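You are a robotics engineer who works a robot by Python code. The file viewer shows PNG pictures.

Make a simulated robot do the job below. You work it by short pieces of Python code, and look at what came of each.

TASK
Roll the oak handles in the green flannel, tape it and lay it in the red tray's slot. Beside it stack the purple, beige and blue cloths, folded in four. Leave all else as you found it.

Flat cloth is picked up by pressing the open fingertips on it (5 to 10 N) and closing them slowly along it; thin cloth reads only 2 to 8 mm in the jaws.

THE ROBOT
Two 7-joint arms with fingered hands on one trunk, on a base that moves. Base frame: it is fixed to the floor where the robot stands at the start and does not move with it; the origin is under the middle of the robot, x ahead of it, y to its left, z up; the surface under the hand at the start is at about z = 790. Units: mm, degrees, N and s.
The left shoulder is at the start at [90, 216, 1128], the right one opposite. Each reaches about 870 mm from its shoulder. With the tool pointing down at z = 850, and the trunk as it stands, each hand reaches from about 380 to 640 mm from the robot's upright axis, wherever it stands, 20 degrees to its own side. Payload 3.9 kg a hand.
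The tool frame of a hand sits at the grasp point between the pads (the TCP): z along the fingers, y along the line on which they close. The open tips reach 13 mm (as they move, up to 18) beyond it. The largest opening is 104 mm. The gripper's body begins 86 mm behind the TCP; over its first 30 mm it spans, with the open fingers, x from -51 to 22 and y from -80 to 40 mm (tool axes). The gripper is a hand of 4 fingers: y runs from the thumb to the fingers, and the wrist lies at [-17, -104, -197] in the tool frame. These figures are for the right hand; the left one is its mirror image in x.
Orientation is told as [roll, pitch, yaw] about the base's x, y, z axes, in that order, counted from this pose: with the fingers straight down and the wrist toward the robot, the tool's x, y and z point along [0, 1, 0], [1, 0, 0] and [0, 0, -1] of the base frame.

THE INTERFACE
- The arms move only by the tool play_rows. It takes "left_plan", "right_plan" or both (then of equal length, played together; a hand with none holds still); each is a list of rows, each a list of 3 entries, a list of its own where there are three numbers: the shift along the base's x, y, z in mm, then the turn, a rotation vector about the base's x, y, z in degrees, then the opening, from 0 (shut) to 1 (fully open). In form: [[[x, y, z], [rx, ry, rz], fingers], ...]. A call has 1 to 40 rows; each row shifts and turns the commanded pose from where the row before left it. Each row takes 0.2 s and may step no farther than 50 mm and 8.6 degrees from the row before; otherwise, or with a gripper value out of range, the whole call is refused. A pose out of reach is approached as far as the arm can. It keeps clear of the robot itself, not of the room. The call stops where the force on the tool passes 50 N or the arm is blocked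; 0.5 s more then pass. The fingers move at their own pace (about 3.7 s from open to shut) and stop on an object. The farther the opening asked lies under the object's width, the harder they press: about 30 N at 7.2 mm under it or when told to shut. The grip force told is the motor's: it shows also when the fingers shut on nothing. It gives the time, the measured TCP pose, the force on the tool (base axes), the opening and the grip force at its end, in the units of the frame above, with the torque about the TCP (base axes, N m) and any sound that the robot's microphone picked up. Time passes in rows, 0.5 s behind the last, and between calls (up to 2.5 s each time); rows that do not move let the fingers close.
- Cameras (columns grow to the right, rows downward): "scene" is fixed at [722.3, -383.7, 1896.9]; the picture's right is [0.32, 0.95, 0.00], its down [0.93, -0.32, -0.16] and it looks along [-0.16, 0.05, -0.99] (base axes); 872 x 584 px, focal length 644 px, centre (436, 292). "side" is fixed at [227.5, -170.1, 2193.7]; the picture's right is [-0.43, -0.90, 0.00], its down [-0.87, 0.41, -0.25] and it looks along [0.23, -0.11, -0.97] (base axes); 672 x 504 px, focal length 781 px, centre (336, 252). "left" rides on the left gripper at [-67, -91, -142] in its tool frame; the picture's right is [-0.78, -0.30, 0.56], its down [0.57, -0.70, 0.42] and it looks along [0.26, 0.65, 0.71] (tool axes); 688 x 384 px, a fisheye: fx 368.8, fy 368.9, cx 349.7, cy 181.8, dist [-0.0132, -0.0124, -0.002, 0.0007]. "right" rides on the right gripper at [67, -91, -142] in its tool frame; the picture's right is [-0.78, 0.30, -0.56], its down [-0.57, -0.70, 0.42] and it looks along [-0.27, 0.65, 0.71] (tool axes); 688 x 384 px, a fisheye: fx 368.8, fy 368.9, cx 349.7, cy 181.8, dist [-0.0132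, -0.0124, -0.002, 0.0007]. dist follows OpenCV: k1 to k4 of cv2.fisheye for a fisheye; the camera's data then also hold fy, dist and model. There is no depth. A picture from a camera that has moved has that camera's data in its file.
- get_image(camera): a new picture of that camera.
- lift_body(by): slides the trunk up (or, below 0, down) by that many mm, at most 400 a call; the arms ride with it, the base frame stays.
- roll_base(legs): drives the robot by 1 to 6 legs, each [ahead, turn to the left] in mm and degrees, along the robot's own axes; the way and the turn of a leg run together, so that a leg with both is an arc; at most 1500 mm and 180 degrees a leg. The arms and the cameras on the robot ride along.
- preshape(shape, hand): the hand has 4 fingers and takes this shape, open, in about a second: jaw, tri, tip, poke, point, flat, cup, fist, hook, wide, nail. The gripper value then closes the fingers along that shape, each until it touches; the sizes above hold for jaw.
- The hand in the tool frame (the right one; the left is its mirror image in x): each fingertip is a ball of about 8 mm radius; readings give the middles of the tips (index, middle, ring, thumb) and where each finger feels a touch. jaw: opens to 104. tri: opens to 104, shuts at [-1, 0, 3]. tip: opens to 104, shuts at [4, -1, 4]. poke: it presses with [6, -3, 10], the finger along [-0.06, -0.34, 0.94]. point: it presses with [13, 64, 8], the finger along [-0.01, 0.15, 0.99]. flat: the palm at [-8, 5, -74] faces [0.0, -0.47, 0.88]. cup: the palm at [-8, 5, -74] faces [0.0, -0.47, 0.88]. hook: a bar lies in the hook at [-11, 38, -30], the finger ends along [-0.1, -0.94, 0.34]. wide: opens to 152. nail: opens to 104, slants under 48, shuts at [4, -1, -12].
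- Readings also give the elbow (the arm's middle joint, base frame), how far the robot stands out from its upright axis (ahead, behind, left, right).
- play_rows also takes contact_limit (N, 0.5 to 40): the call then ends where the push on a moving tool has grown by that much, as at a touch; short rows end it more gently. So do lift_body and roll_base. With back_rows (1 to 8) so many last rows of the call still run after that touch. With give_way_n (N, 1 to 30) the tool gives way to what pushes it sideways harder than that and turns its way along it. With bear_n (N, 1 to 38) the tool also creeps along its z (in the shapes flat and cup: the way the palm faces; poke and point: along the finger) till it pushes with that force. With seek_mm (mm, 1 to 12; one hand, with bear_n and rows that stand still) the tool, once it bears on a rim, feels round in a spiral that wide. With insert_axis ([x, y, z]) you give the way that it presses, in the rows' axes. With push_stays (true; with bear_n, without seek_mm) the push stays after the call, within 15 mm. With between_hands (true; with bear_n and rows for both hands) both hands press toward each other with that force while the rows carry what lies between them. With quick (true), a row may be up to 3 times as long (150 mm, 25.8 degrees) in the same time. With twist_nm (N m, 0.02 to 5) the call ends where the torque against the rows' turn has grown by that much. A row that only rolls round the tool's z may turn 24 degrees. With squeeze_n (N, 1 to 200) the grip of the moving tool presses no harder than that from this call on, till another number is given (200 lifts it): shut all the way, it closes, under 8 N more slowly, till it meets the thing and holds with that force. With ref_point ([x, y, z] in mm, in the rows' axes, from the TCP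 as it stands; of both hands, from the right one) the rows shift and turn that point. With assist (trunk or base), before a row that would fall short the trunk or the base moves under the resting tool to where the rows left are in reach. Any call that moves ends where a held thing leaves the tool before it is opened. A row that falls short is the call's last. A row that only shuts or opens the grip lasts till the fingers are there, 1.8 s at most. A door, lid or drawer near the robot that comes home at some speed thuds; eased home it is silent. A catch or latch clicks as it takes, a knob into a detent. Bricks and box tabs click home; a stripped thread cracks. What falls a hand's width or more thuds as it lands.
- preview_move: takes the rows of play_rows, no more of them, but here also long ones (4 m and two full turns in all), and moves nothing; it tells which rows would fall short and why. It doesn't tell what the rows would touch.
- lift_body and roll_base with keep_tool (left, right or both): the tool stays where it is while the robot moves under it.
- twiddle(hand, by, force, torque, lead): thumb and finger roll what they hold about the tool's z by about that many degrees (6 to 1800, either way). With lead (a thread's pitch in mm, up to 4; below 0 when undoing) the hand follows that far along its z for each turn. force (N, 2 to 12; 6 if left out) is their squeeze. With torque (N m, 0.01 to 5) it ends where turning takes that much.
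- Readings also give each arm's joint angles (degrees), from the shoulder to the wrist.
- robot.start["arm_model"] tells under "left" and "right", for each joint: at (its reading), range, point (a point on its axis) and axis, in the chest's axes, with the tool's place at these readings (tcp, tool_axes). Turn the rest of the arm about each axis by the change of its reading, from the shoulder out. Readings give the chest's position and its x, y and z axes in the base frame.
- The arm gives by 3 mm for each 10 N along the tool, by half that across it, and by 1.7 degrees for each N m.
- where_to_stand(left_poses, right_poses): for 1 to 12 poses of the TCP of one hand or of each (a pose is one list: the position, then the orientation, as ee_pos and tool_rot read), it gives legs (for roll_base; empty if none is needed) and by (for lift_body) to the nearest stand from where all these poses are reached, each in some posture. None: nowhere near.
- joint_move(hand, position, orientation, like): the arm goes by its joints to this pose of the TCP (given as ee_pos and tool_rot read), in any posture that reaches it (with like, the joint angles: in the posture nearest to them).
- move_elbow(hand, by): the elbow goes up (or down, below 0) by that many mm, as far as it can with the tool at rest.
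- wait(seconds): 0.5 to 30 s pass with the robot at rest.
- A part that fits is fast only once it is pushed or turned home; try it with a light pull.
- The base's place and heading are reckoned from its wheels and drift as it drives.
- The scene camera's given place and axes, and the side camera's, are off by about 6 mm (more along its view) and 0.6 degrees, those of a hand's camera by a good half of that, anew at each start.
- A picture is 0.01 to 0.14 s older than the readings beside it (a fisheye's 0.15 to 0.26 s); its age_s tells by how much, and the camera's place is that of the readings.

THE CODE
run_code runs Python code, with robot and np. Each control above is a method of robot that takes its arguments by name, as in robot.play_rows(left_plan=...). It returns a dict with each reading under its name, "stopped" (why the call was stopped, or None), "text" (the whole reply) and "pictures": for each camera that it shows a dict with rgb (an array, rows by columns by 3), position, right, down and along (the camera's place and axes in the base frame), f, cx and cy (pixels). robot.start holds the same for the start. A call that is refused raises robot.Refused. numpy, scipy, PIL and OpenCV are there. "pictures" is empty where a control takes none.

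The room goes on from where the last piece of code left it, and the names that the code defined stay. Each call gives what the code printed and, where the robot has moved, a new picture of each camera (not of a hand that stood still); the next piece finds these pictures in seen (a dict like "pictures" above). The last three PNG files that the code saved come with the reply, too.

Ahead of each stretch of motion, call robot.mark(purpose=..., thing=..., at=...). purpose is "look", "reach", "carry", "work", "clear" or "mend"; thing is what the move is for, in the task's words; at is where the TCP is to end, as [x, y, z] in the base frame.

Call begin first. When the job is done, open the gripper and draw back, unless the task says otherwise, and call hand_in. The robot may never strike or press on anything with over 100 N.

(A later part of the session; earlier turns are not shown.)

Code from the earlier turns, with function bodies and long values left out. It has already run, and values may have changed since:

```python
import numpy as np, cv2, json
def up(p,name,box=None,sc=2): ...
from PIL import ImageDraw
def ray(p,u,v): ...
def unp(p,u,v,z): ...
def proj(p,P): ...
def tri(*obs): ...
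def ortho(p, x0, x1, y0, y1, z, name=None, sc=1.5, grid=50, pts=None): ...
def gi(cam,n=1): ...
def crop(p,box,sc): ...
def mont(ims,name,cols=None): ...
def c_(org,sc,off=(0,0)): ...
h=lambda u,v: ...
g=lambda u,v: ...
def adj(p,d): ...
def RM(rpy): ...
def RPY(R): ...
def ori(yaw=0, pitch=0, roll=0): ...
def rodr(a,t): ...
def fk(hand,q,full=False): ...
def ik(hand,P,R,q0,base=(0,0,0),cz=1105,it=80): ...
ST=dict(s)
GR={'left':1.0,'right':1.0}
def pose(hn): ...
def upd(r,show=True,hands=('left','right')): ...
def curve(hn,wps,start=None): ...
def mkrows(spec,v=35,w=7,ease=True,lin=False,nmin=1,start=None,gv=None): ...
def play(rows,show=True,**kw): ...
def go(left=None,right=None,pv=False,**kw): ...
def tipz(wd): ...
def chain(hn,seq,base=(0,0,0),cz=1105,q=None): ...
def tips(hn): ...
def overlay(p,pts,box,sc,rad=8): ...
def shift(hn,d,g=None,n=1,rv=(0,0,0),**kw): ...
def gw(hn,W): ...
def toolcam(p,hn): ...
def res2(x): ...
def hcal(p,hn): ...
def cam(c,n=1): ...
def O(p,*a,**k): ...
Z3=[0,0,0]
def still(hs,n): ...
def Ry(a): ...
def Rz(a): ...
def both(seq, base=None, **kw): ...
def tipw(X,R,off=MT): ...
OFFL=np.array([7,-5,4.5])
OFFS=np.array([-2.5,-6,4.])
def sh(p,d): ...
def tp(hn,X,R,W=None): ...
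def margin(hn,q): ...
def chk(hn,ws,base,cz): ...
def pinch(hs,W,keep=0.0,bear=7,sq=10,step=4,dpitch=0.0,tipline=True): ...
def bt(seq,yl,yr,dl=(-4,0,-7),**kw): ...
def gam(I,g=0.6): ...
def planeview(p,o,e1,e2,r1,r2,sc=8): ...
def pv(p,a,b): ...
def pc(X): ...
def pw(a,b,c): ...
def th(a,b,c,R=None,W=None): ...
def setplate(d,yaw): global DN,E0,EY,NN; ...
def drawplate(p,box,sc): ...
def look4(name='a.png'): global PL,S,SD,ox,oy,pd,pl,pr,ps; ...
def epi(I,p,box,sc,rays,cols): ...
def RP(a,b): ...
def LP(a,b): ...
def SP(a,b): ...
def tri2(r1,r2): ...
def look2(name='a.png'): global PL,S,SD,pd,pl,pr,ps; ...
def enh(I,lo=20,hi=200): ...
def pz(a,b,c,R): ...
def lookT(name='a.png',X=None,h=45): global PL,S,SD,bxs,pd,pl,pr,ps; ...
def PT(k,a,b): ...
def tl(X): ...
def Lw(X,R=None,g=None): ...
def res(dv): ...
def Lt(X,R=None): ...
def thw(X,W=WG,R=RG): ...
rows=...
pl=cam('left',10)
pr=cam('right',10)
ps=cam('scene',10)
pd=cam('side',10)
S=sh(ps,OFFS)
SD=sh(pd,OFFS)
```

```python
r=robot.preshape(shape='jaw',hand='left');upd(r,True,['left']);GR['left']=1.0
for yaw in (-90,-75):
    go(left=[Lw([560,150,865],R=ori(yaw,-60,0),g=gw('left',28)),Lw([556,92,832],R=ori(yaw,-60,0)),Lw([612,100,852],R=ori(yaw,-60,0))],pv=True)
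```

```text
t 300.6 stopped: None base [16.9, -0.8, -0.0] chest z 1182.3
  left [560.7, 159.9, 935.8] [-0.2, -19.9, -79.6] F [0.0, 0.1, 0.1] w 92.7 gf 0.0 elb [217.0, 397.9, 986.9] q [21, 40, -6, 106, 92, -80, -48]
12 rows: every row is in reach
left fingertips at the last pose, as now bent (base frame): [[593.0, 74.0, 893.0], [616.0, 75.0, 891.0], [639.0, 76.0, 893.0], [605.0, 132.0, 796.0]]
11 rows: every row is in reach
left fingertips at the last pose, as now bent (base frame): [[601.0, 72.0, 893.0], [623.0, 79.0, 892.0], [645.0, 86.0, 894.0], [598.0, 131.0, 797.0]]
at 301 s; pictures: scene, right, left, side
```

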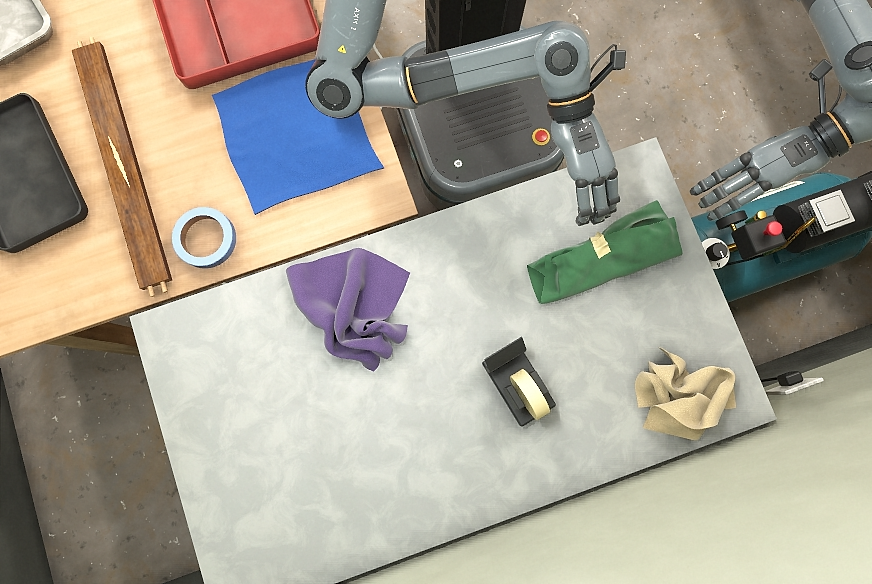

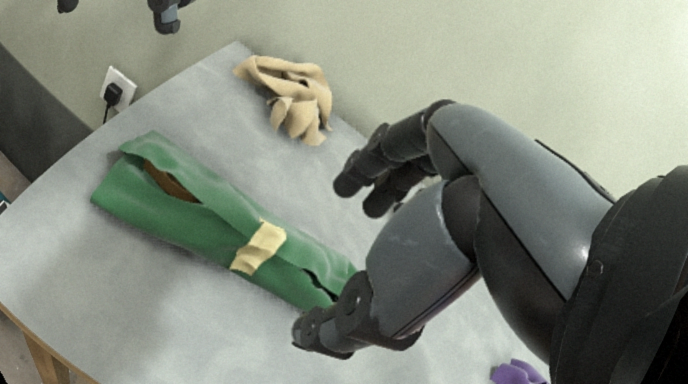

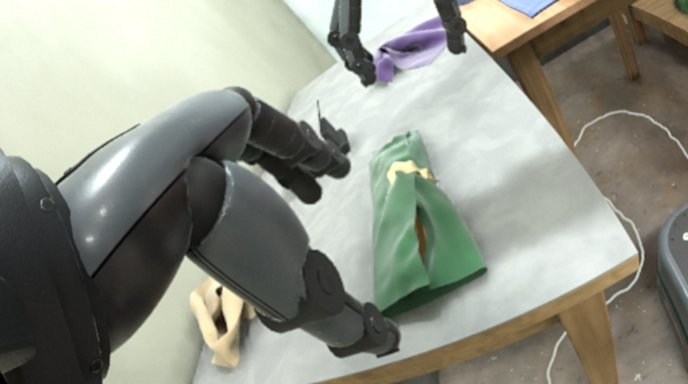

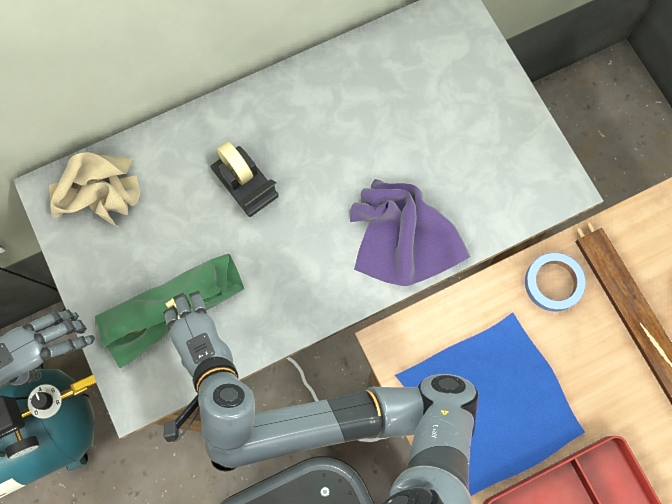

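```python
print(tri((S,714,252),(SD,42,403)))
pl_prev=cam('left',8);PLprev=sh(pl_prev,OFFL)
RE=ori(-84,-56,0)
robot.mark(purpose='mend',thing='inner flap at the left end of the flannel roll',at=[553,165,858])
r=go(left=[Lw([556,170,900],R=ori(-82,-38,0),g=gw('left',50)),Lw([556,165,864],R=RE,g=gw('left',26))],v=14,w=6,contact_limit=6)
pl=cam('left',12);PL=sh(pl,OFFL)
mont([gam(crop(pl,(330,170,510,330),6),0.6)],'a.png')
print(pl['position'])
```

```text
(array([619.2, 372.8, 396.6]), [2.1, 2.1])
t 304.4 stopped: None base [16.9, -0.8, -0.0] chest z 1182.3
  left [548.7, 169.6, 860.1] [0.2, -56.1, -84.1] F [0.2, 0.6, 0.1] w 25.3 gf 0.1 elb [198.1, 343.0, 940.0] q [16, 25, 6, 77, 116, -90, -85]
   | left joints allow a turn about the tool's z of: [100.0, -230.0]
[464.40135401 329.22003347 857.44216863]
at 304 s; pictures: scene, left, side, a.png
```

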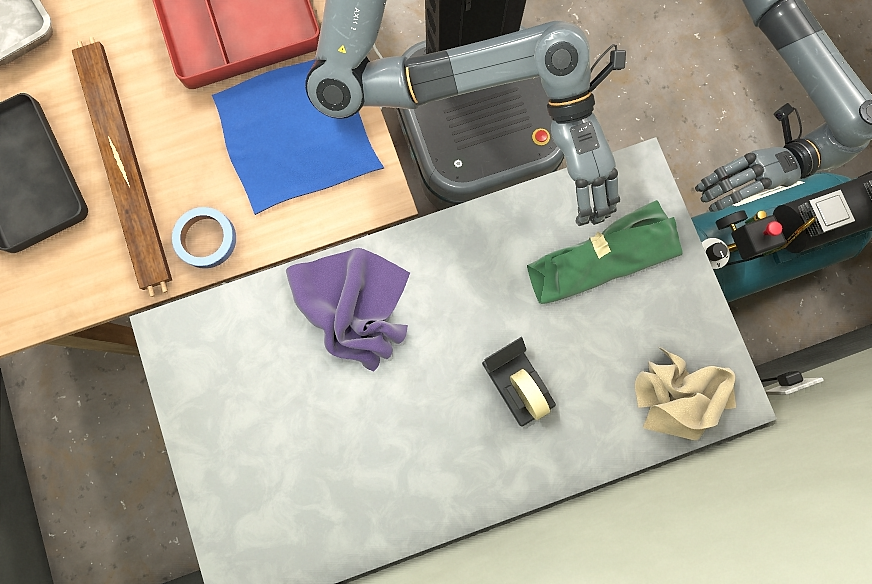

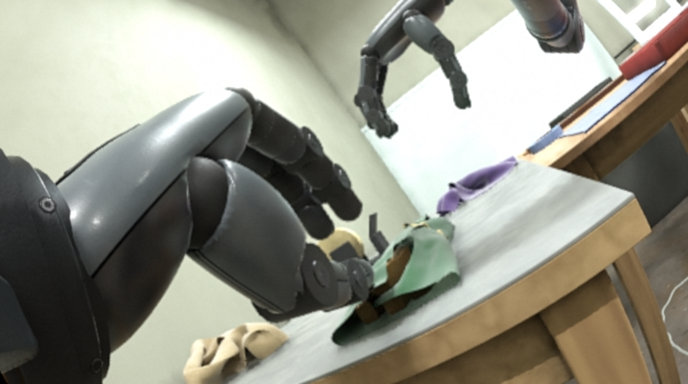

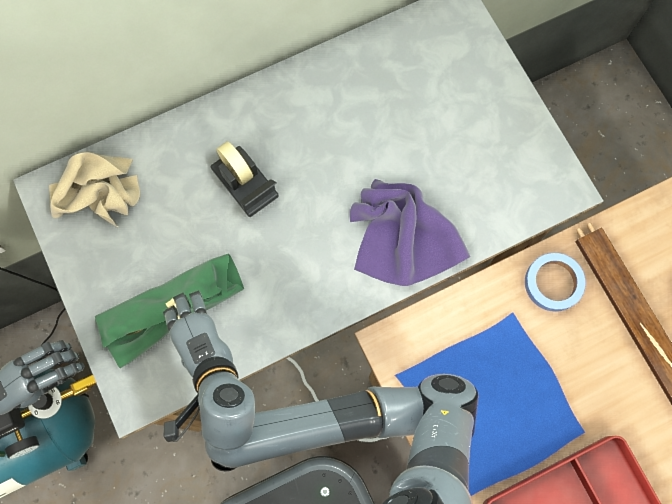

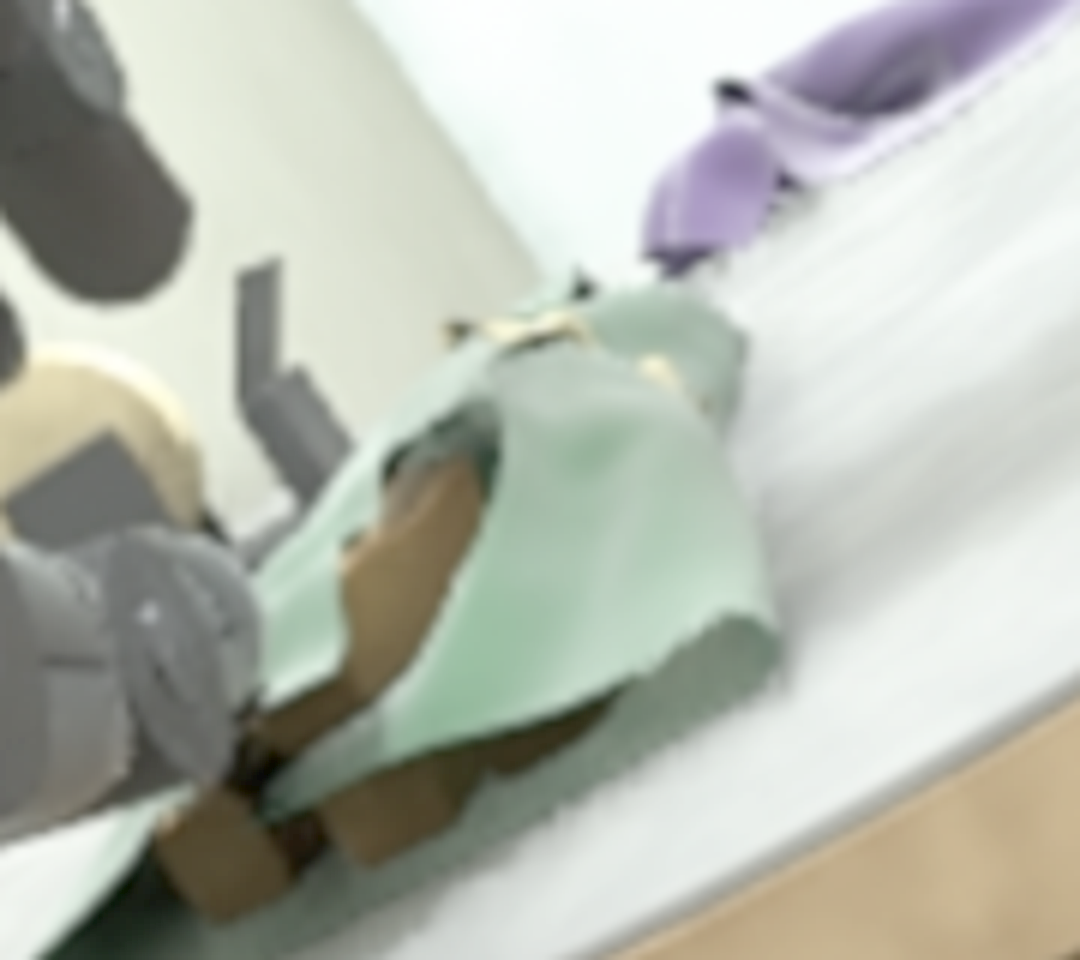

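```python
pr=cam('right',12);ps=cam('scene',8);S=sh(ps,OFFS)
A=planeview(PL,[0,100,0],np.array([-1.,0,0]),np.array([0,0,-1.]),(-650,-510),(-870,-790),sc=10)
B=planeview(PL,[0,78,0],np.array([-1.,0,0]),np.array([0,0,-1.]),(-650,-510),(-870,-790),sc=10)
A.save('a.png')
mont([gam(crop(pr,(80,120,230,240),6),0.6),gam(crop(pl_prev,(365,195,500,325),6),0.6)],'b.png')
def L1(a,b): return (PL,330+a/6,170+b/6)
```

```text
at 304 s; pictures: a.png, b.png
```

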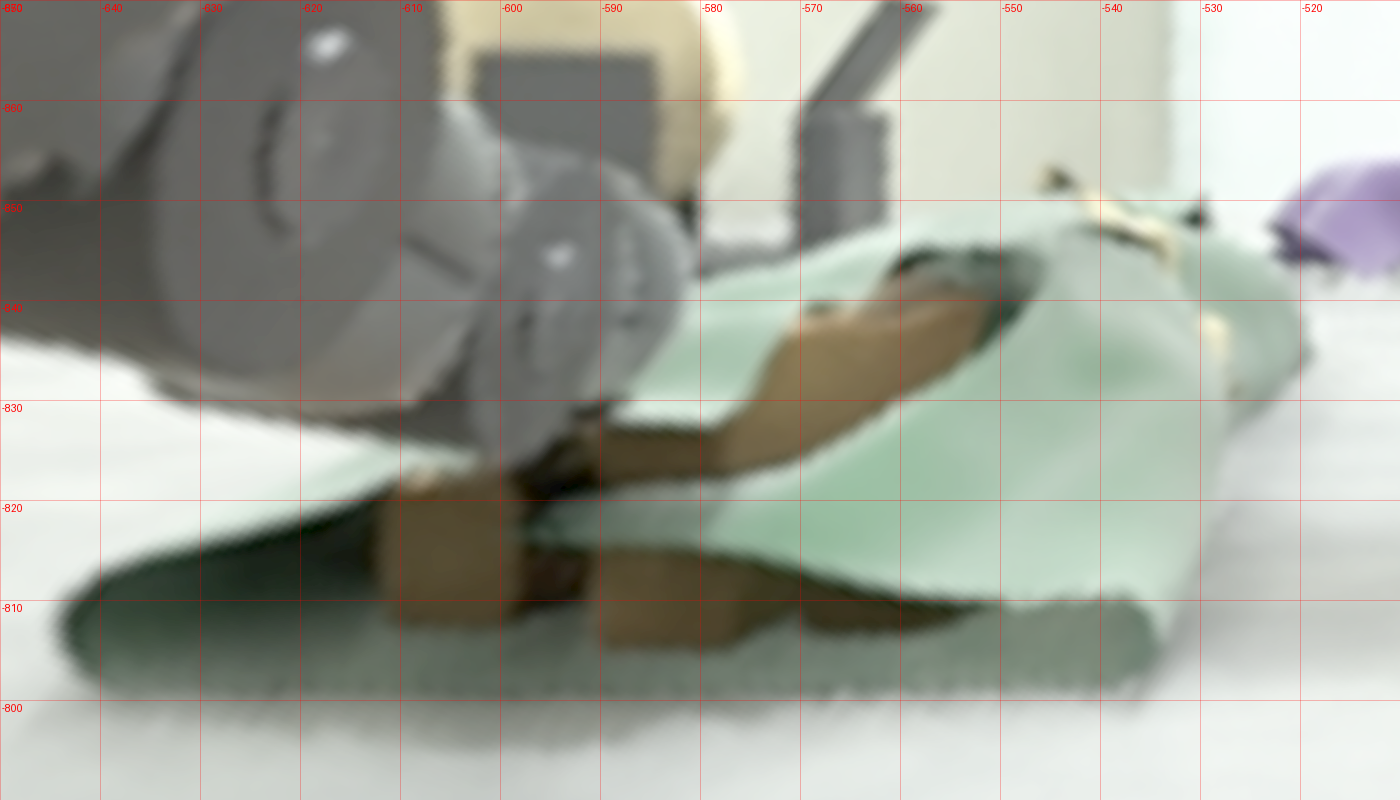

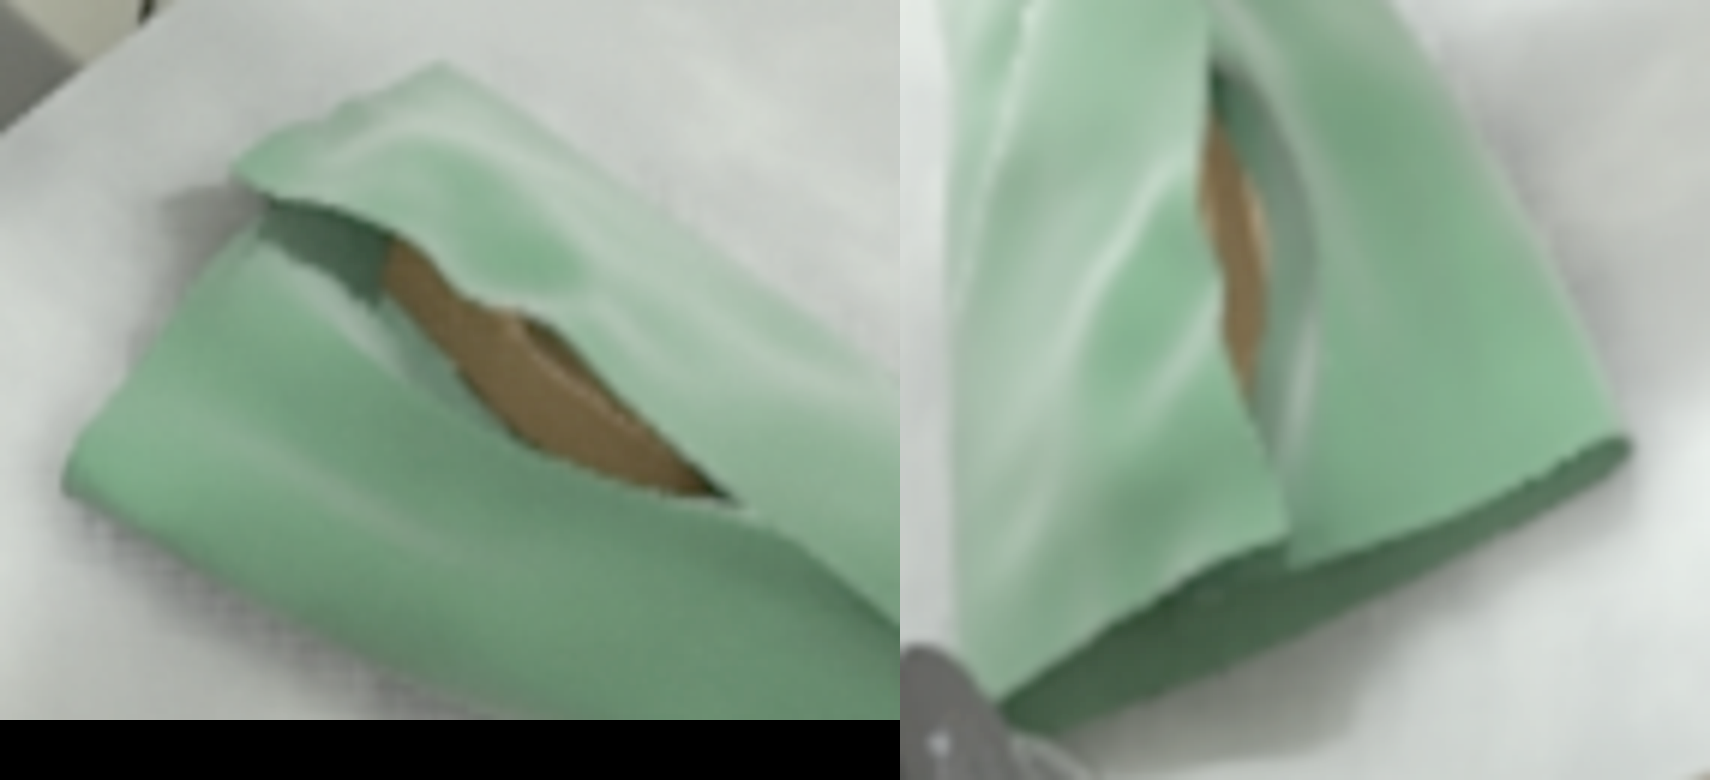

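```python
def R1(a,b): return (pr,80+a/6,120+b/6)
def L0(a,b): return (PLprev,365+(a-900)/6,195+b/6)
print('outer corner',tri(L1(338,672),R1(232,172)),tri(L0(1288,535),R1(232,172)),tri(L1(338,672),L0(1288,535)))
print('near fold',tri(L1(778,650),R1(65,485)),tri(L1(778,650),L0(1632,445)))
print('inner corner',tri(L1(262,812),L0(1215,597)))
print('top handle end near-top',tri(L1(345,570),R1(392,238)))
u=proj(PL,np.array([575,108,828.]));print(u, tips('left')+OFFL)
I=gam(crop(pl,(320,190,470,340),6),0.6);d=ImageDraw.Draw(I)
for t in tips('left'):
    q=proj(pl,t);d.ellipse([(q[0]-320)*6-4,(q[1]-190)*6-4,(q[0]-320)*6+4,(q[1]-190)*6+4],outline=(255,0,0))
I.save('a.png')
```

```text
outer corner (array([575.9, 106.4, 828.7]), [0.5, 0.5]) (array([577.8, 107.4, 826.9]), [0.3, 0.3]) (array([575.6, 108.7, 828.7]), [1.1, 1.1])
near fold (array([535.5,  99.6, 804.3]), [0.7, 0.7]) (array([535.7,  99.4, 803.9]), [0.7, 0.7])
inner corner (array([593.4, 106. , 818.7]), [0.1, 0.1])
top handle end near-top (array([579. ,  81.5, 834.9]), [0.1, 0.1])
[386.49983493 282.94689177] [[548.38716927 148.93258259 878.72885482]
 [567.62726304 151.44798645 879.68359824]
 [587.81572595 156.37524446 881.7030273 ]
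 [554.29533622 173.41340922 846.85343026]]
at 304 s; pictures: a.png
```

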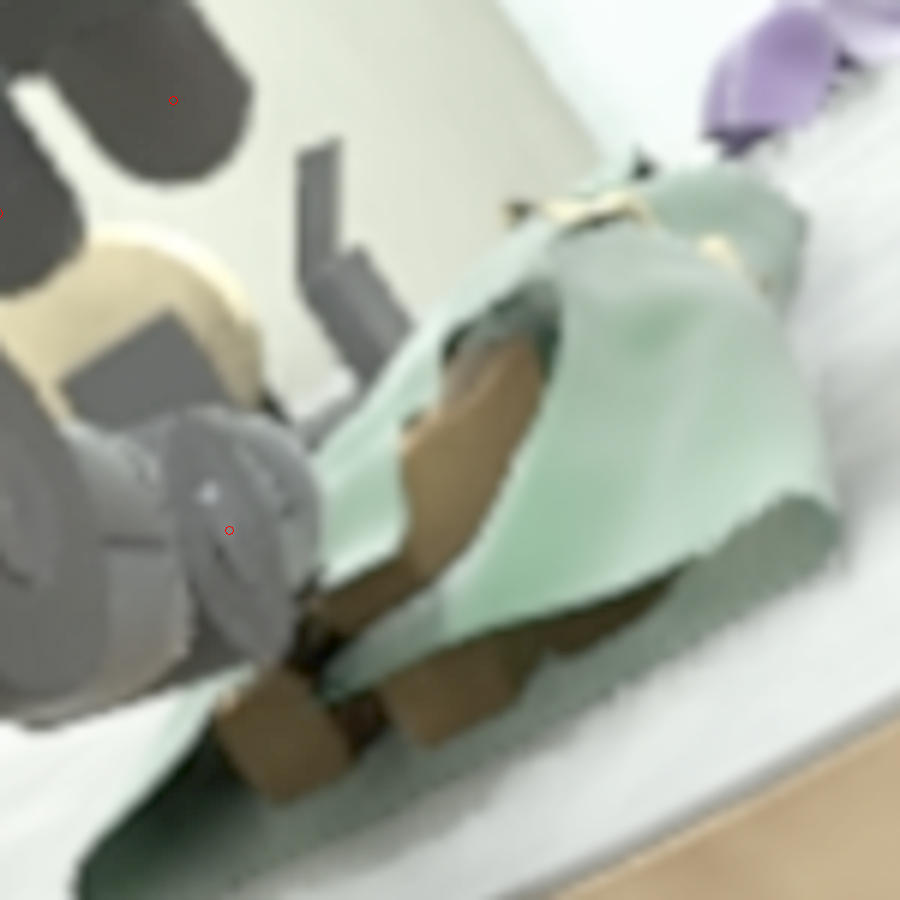

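```python
def thl(X,W,R): return (np.array(X,float)-OFFL-R@np.array([0,-(W/2+8),3.]),R,gw('left',W))
r=go(left=[thl([557,118,836],25,RE),thl([559,99,827],25,RE)],v=12,contact_limit=4)
r=go(left=[thl([568,98,823.5],25,RE),thl([586,98,823.5],25,RE)],v=5,contact_limit=4)
print(tips('left')+OFFL)
def lookL(name='a.png',X=(575,90,825),h=60):
    lookT(name,X=np.array(X,float),h=h)
lookL()
```

```text
t 307.9 stopped: None base [16.9, -0.8, -0.0] chest z 1182.3
  left [553.1, 95.1, 840.5] [0.1, -56.0, -84.0] F [0.2, 0.3, 0.1] w 26.0 gf 0.1 elb [199.9, 310.0, 928.1] q [16, 19, 1, 78, 111, -84, -86]
   | left joints allow a turn about the tool's z of: [110.0, -230.0]
t 309.8 stopped: None base [16.9, -0.8, -0.0] chest z 1182.3
  left [580.6, 94.3, 838.2] [-0.6, -55.8, -83.5] F [-0.3, 0.6, 0.0] w 26.0 gf 0.0 elb [230.2, 303.9, 940.3] q [22, 18, 1, 70, 110, -85, -88]
   | left joints allow a turn about the tool's z of: [100.0, -230.0]
[[580.88154134  73.70761631 857.59529738]
 [599.63789996  76.06940768 857.62616465]
 [619.8479751   80.96602393 859.49859948]
 [586.74815289  99.14900936 822.81630389]]
at 310 s; pictures: scene, left, side, a.png
```

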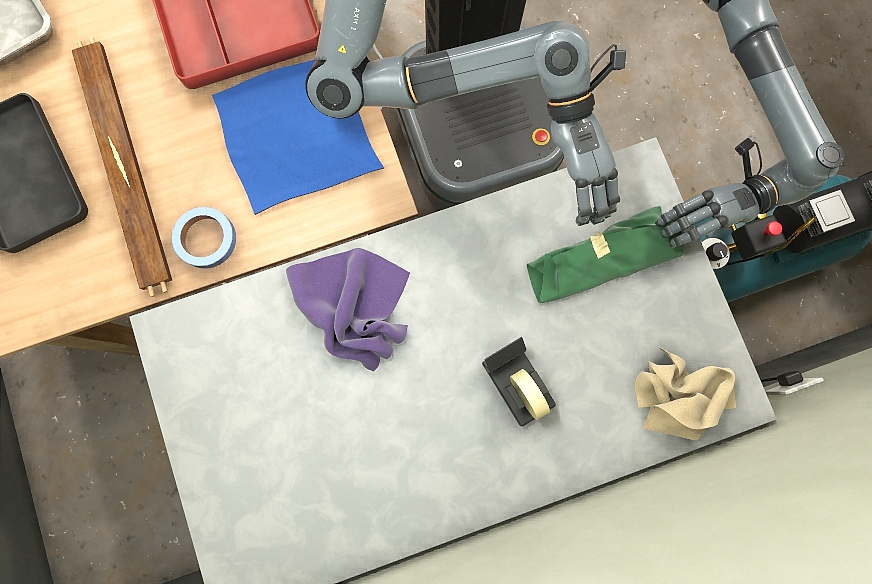

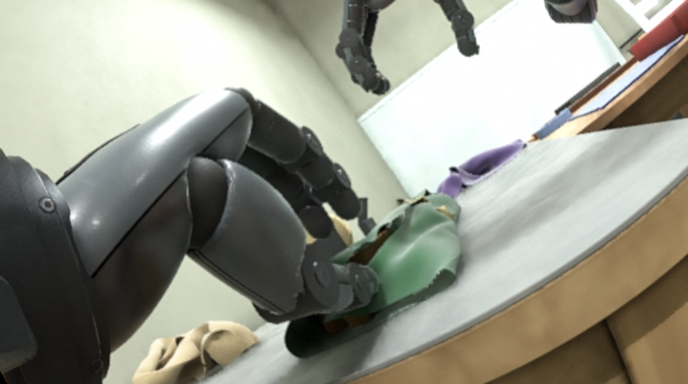

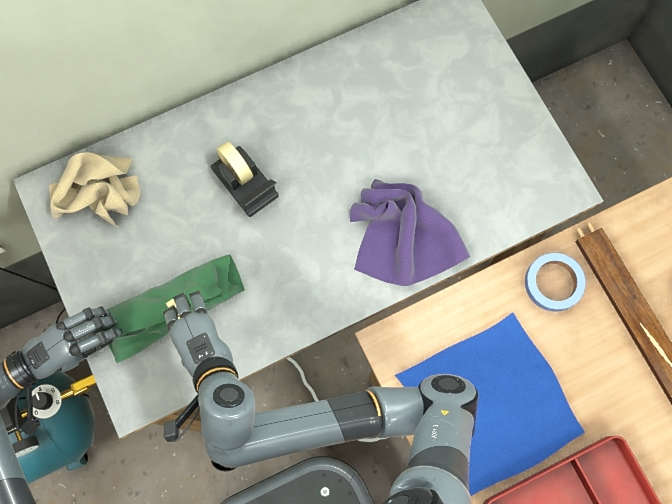

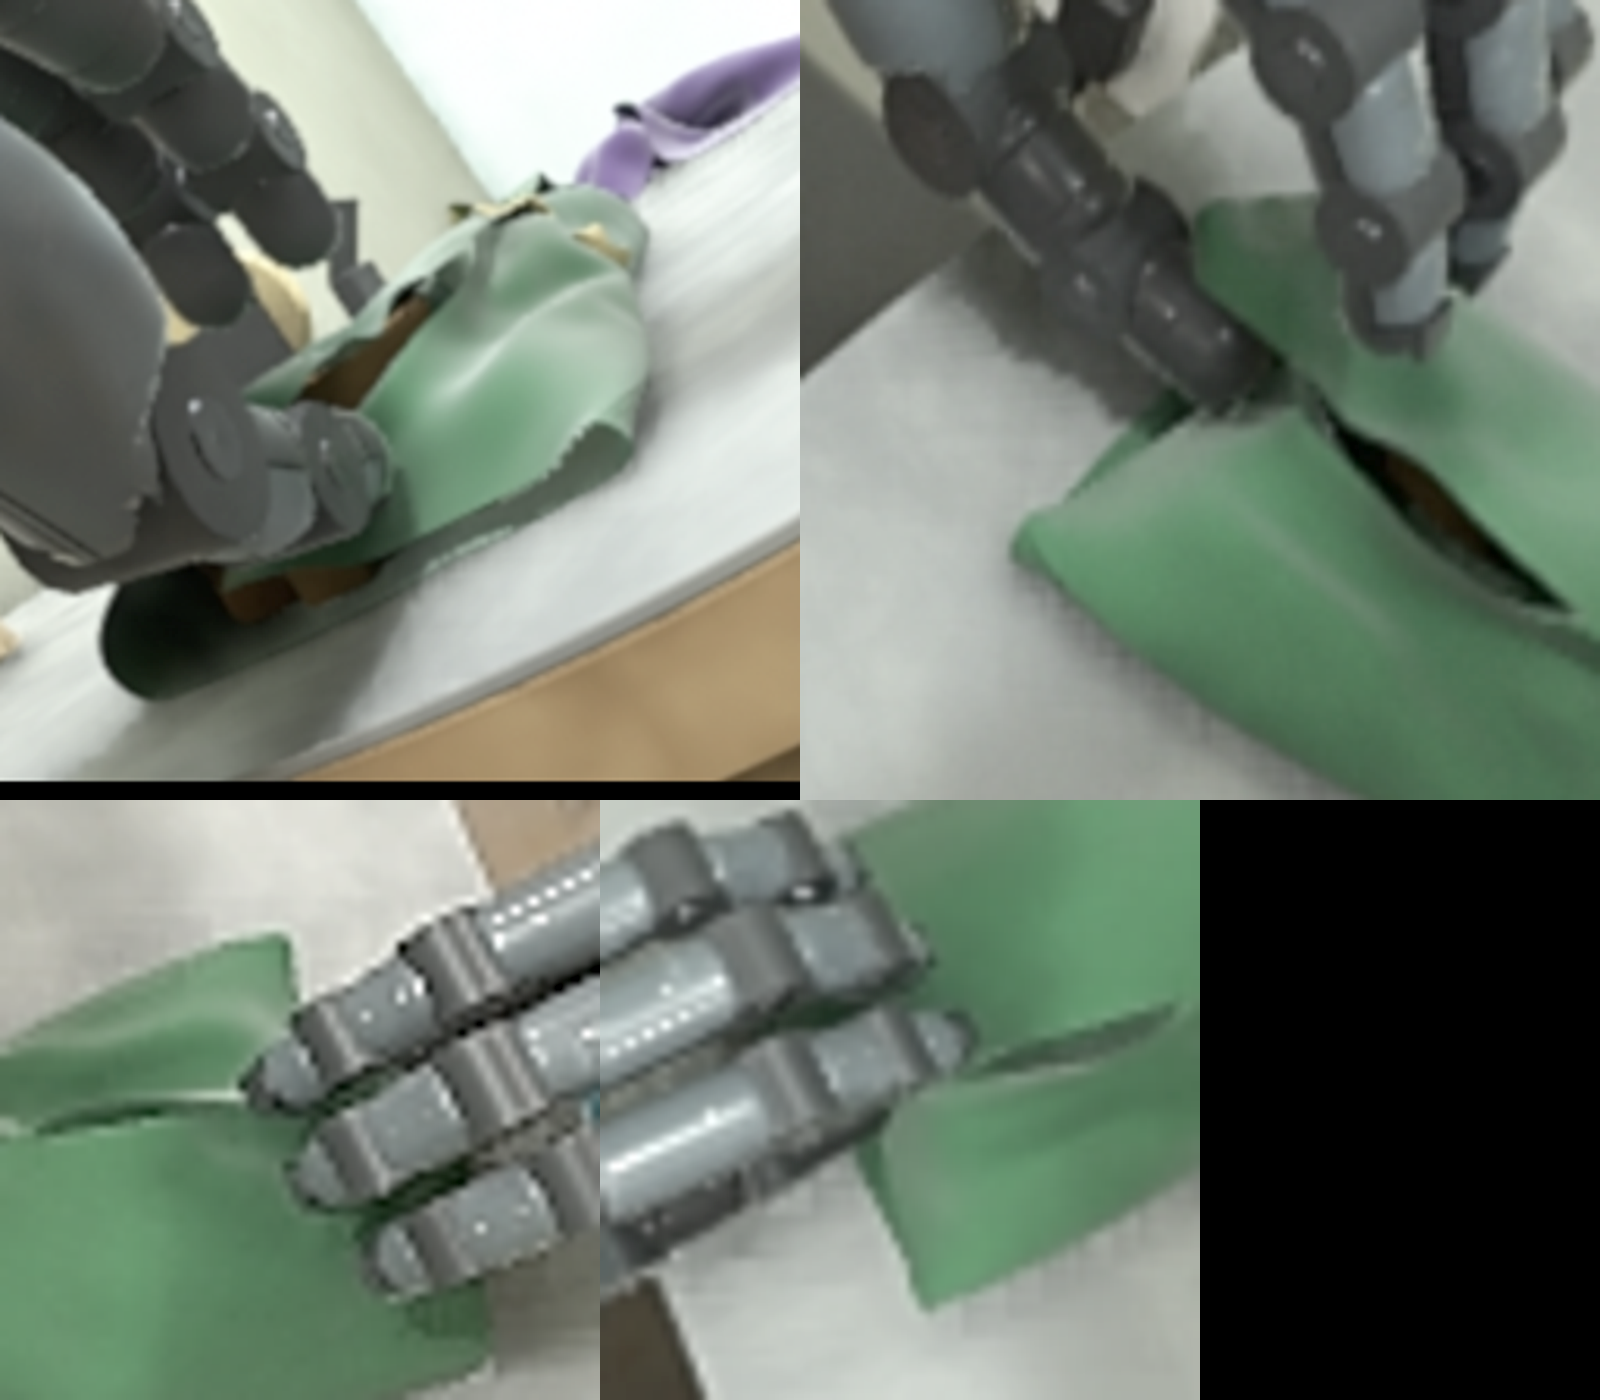

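```python
pr=cam('right',20);pl=cam('left',12);PL=sh(pl,OFFL)
A=planeview(PL,[0,100,0],np.array([-1.,0,0]),np.array([0,0,-1.]),(-660,-520),(-870,-790),sc=9)
B=enh(crop(pr,(105,105,195,200),9),10,170)
mont([A,B],'a.png',1)
```

```text
at 310 s; pictures: a.png
```

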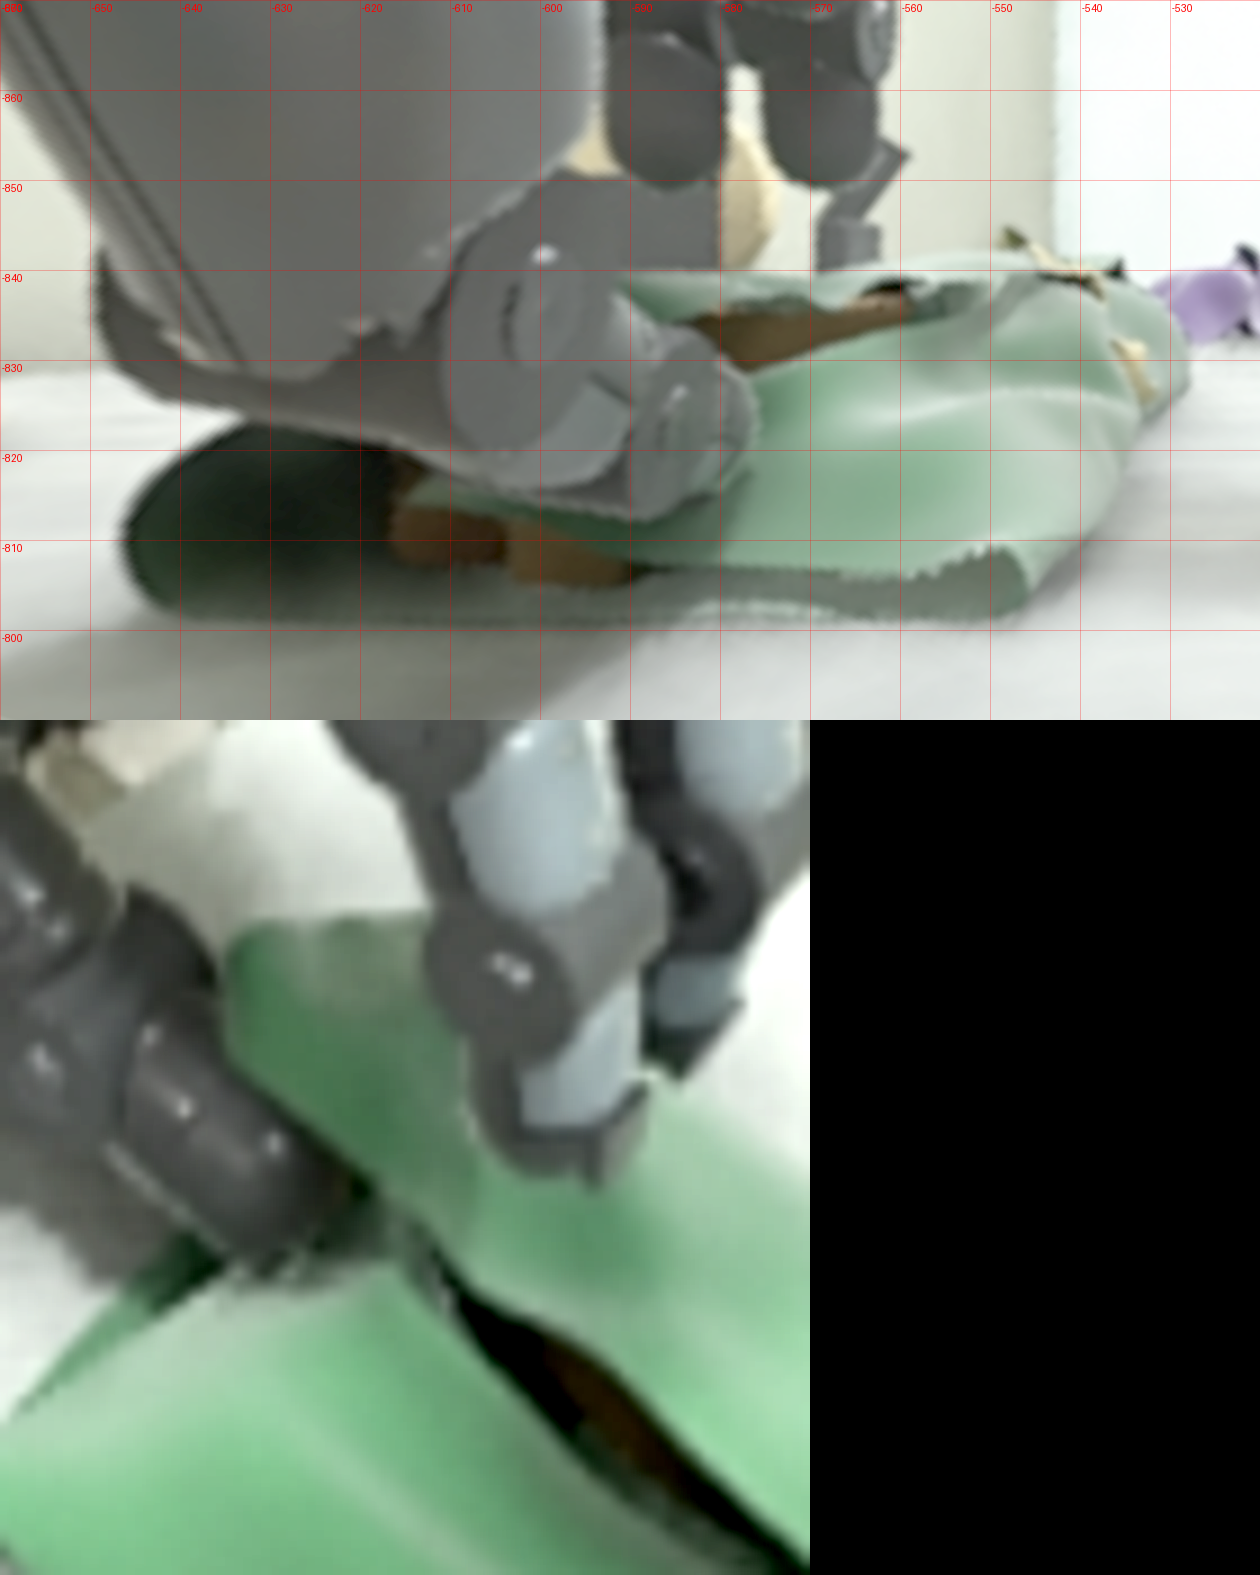

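```python
r=go(left=[thl([587,96,818.5],25,RE),thl([599,95.5,818.5],25,RE),thl([601,96,826],25,RE)],v=4,contact_limit=4)
print(tips('left')+OFFL)
pr=cam('right',12);pl=cam('left',12);PL=sh(pl,OFFL)
A=planeview(PL,[0,100,0],np.array([-1.,0,0]),np.array([0,0,-1.]),(-670,-530),(-870,-790),sc=9)
B=enh(crop(pr,(105,100,205,195),9),10,170)
mont([A,B],'a.png',1)
```

```text
t 311.9 stopped: None base [16.9, -0.8, -0.0] chest z 1182.3
  left [594.1, 92.0, 839.8] [0.2, -56.0, -84.1] F [0.0, 0.4, 0.0] w 25.5 gf 0.0 elb [244.9, 299.0, 947.2] q [25, 18, 2, 65, 110, -85, -89]
   | left joints allow a turn about the tool's z of: [90.0, -230.0]
[[594.27704466  71.43931406 859.1809386 ]
 [613.0299669   73.82182175 859.35860245]
 [633.21879255  78.74556958 861.38296061]
 [600.21554976  96.63674588 824.41078492]]
at 312 s; pictures: scene, left, side, a.png
```

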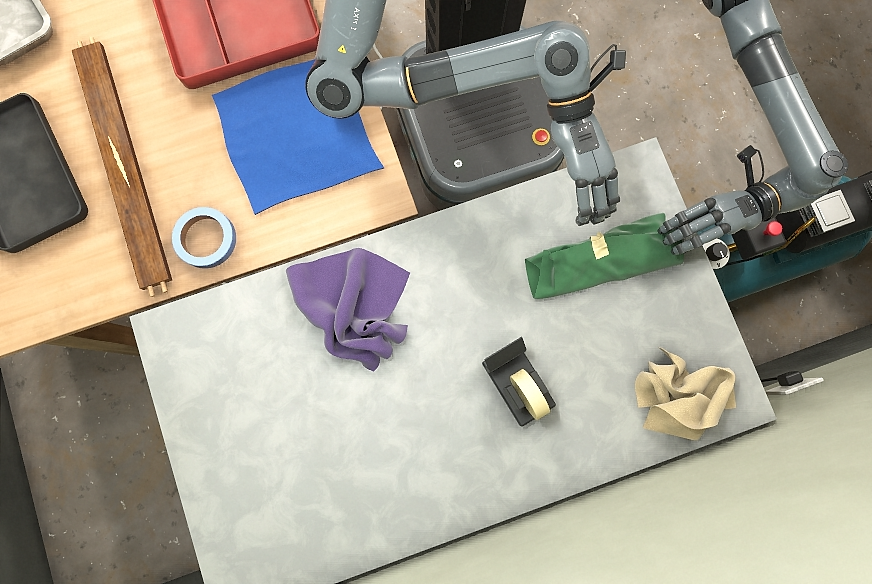

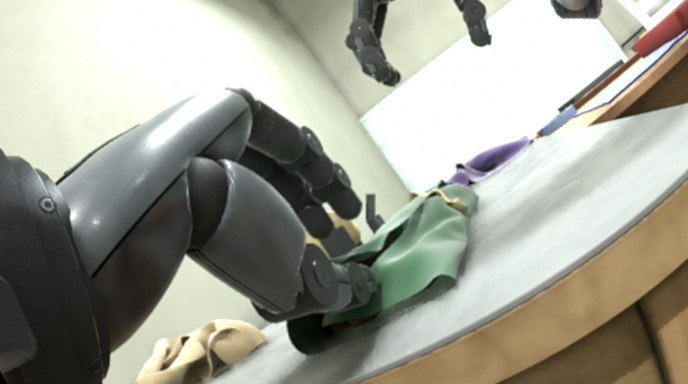

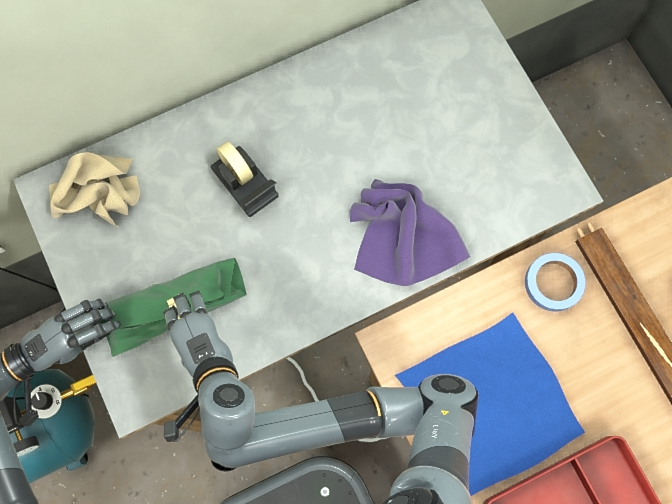

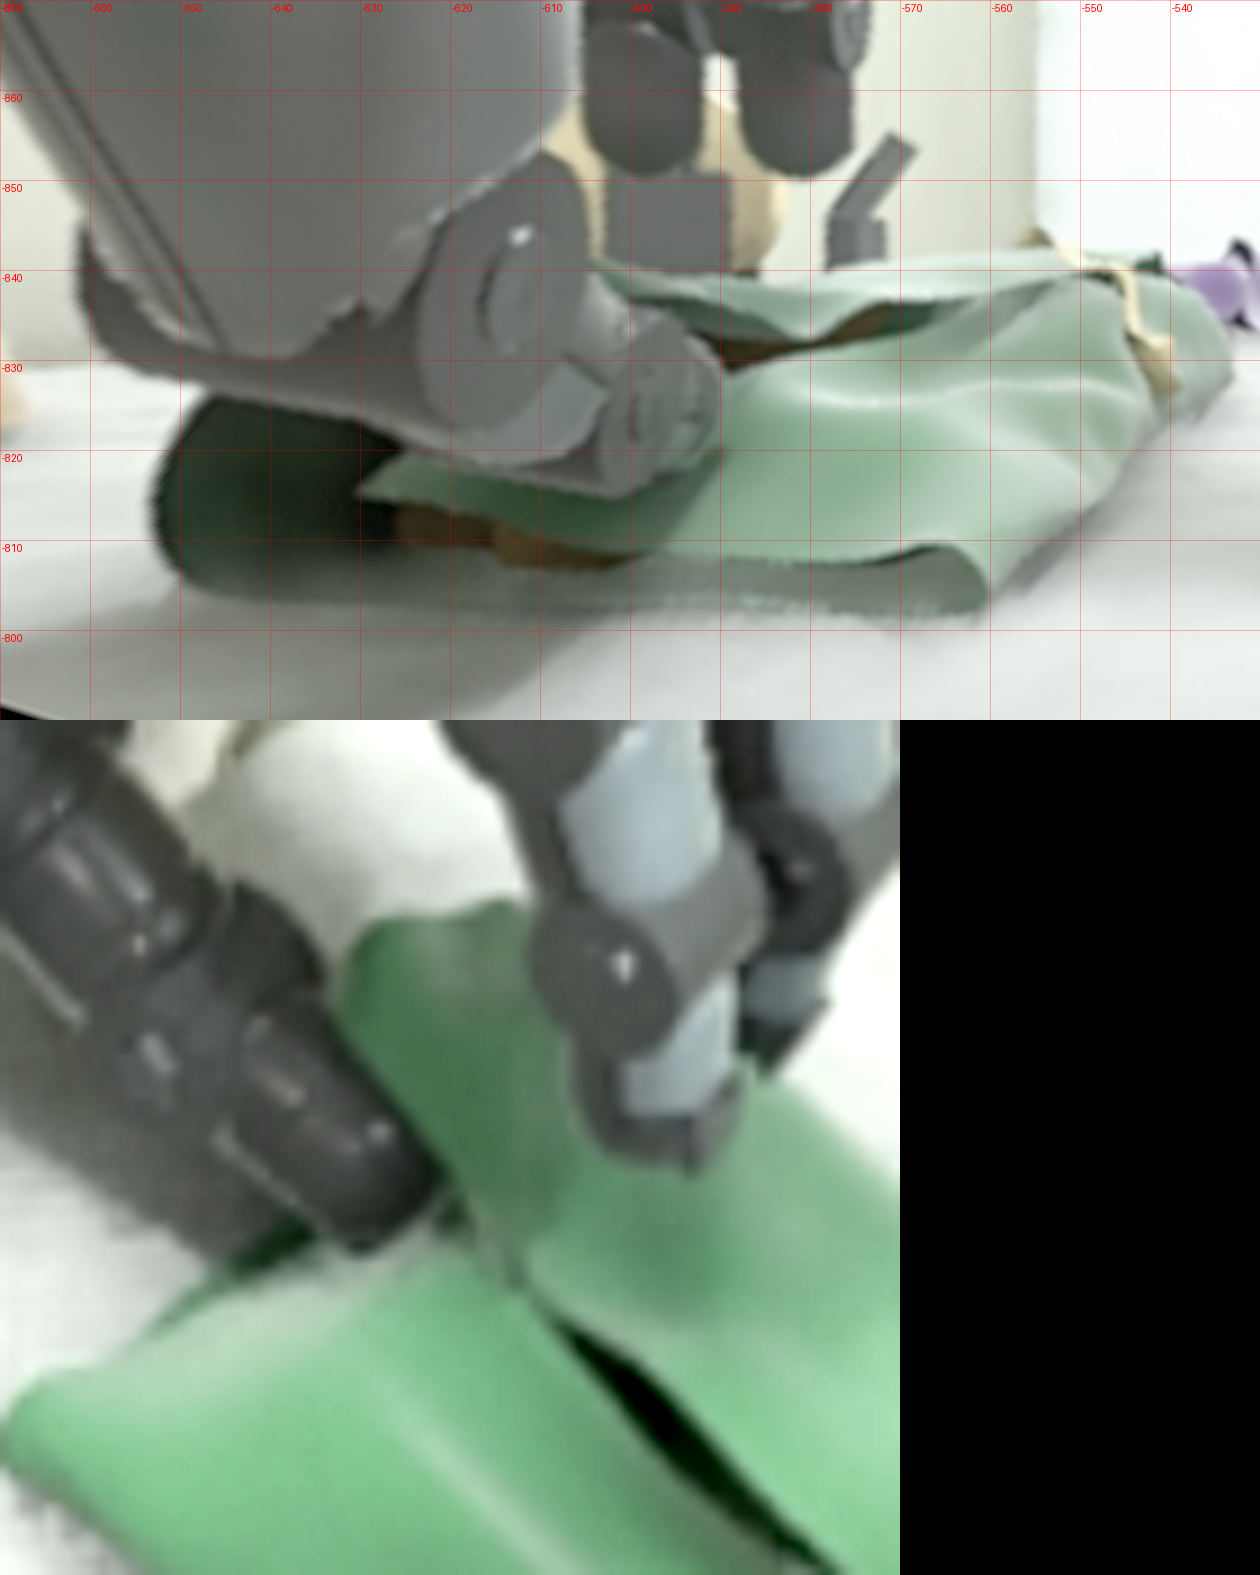

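```python
r=go(left=[thl([600,122,833],25,RE),thl([620,124,826],25,RE)],v=8,contact_limit=4)
pl=cam('left',8);PL=sh(pl,OFFL);pr=cam('right',8)
A=planeview(PL,[0,105,0],np.array([-1.,0,0]),np.array([0,0,-1.]),(-680,-540),(-870,-790),sc=8)
B=enh(crop(pr,(105,100,205,195),8),10,170)
mont([A,B],'a.png',1)
```

```text
t 314.5 stopped: None base [16.9, -0.8, -0.0] chest z 1183.0
  left [614.2, 120.3, 840.8] [0.2, -56.1, -84.1] F [0.1, 0.6, 0.0] w 25.5 gf 0.0 elb [273.0, 307.2, 971.0] q [31, 20, 3, 54, 112, -89, -93]
   | left joints allow a turn about the tool's z of: [20.0, -240.0]
at 314 s; pictures: scene, left, side, a.png
```

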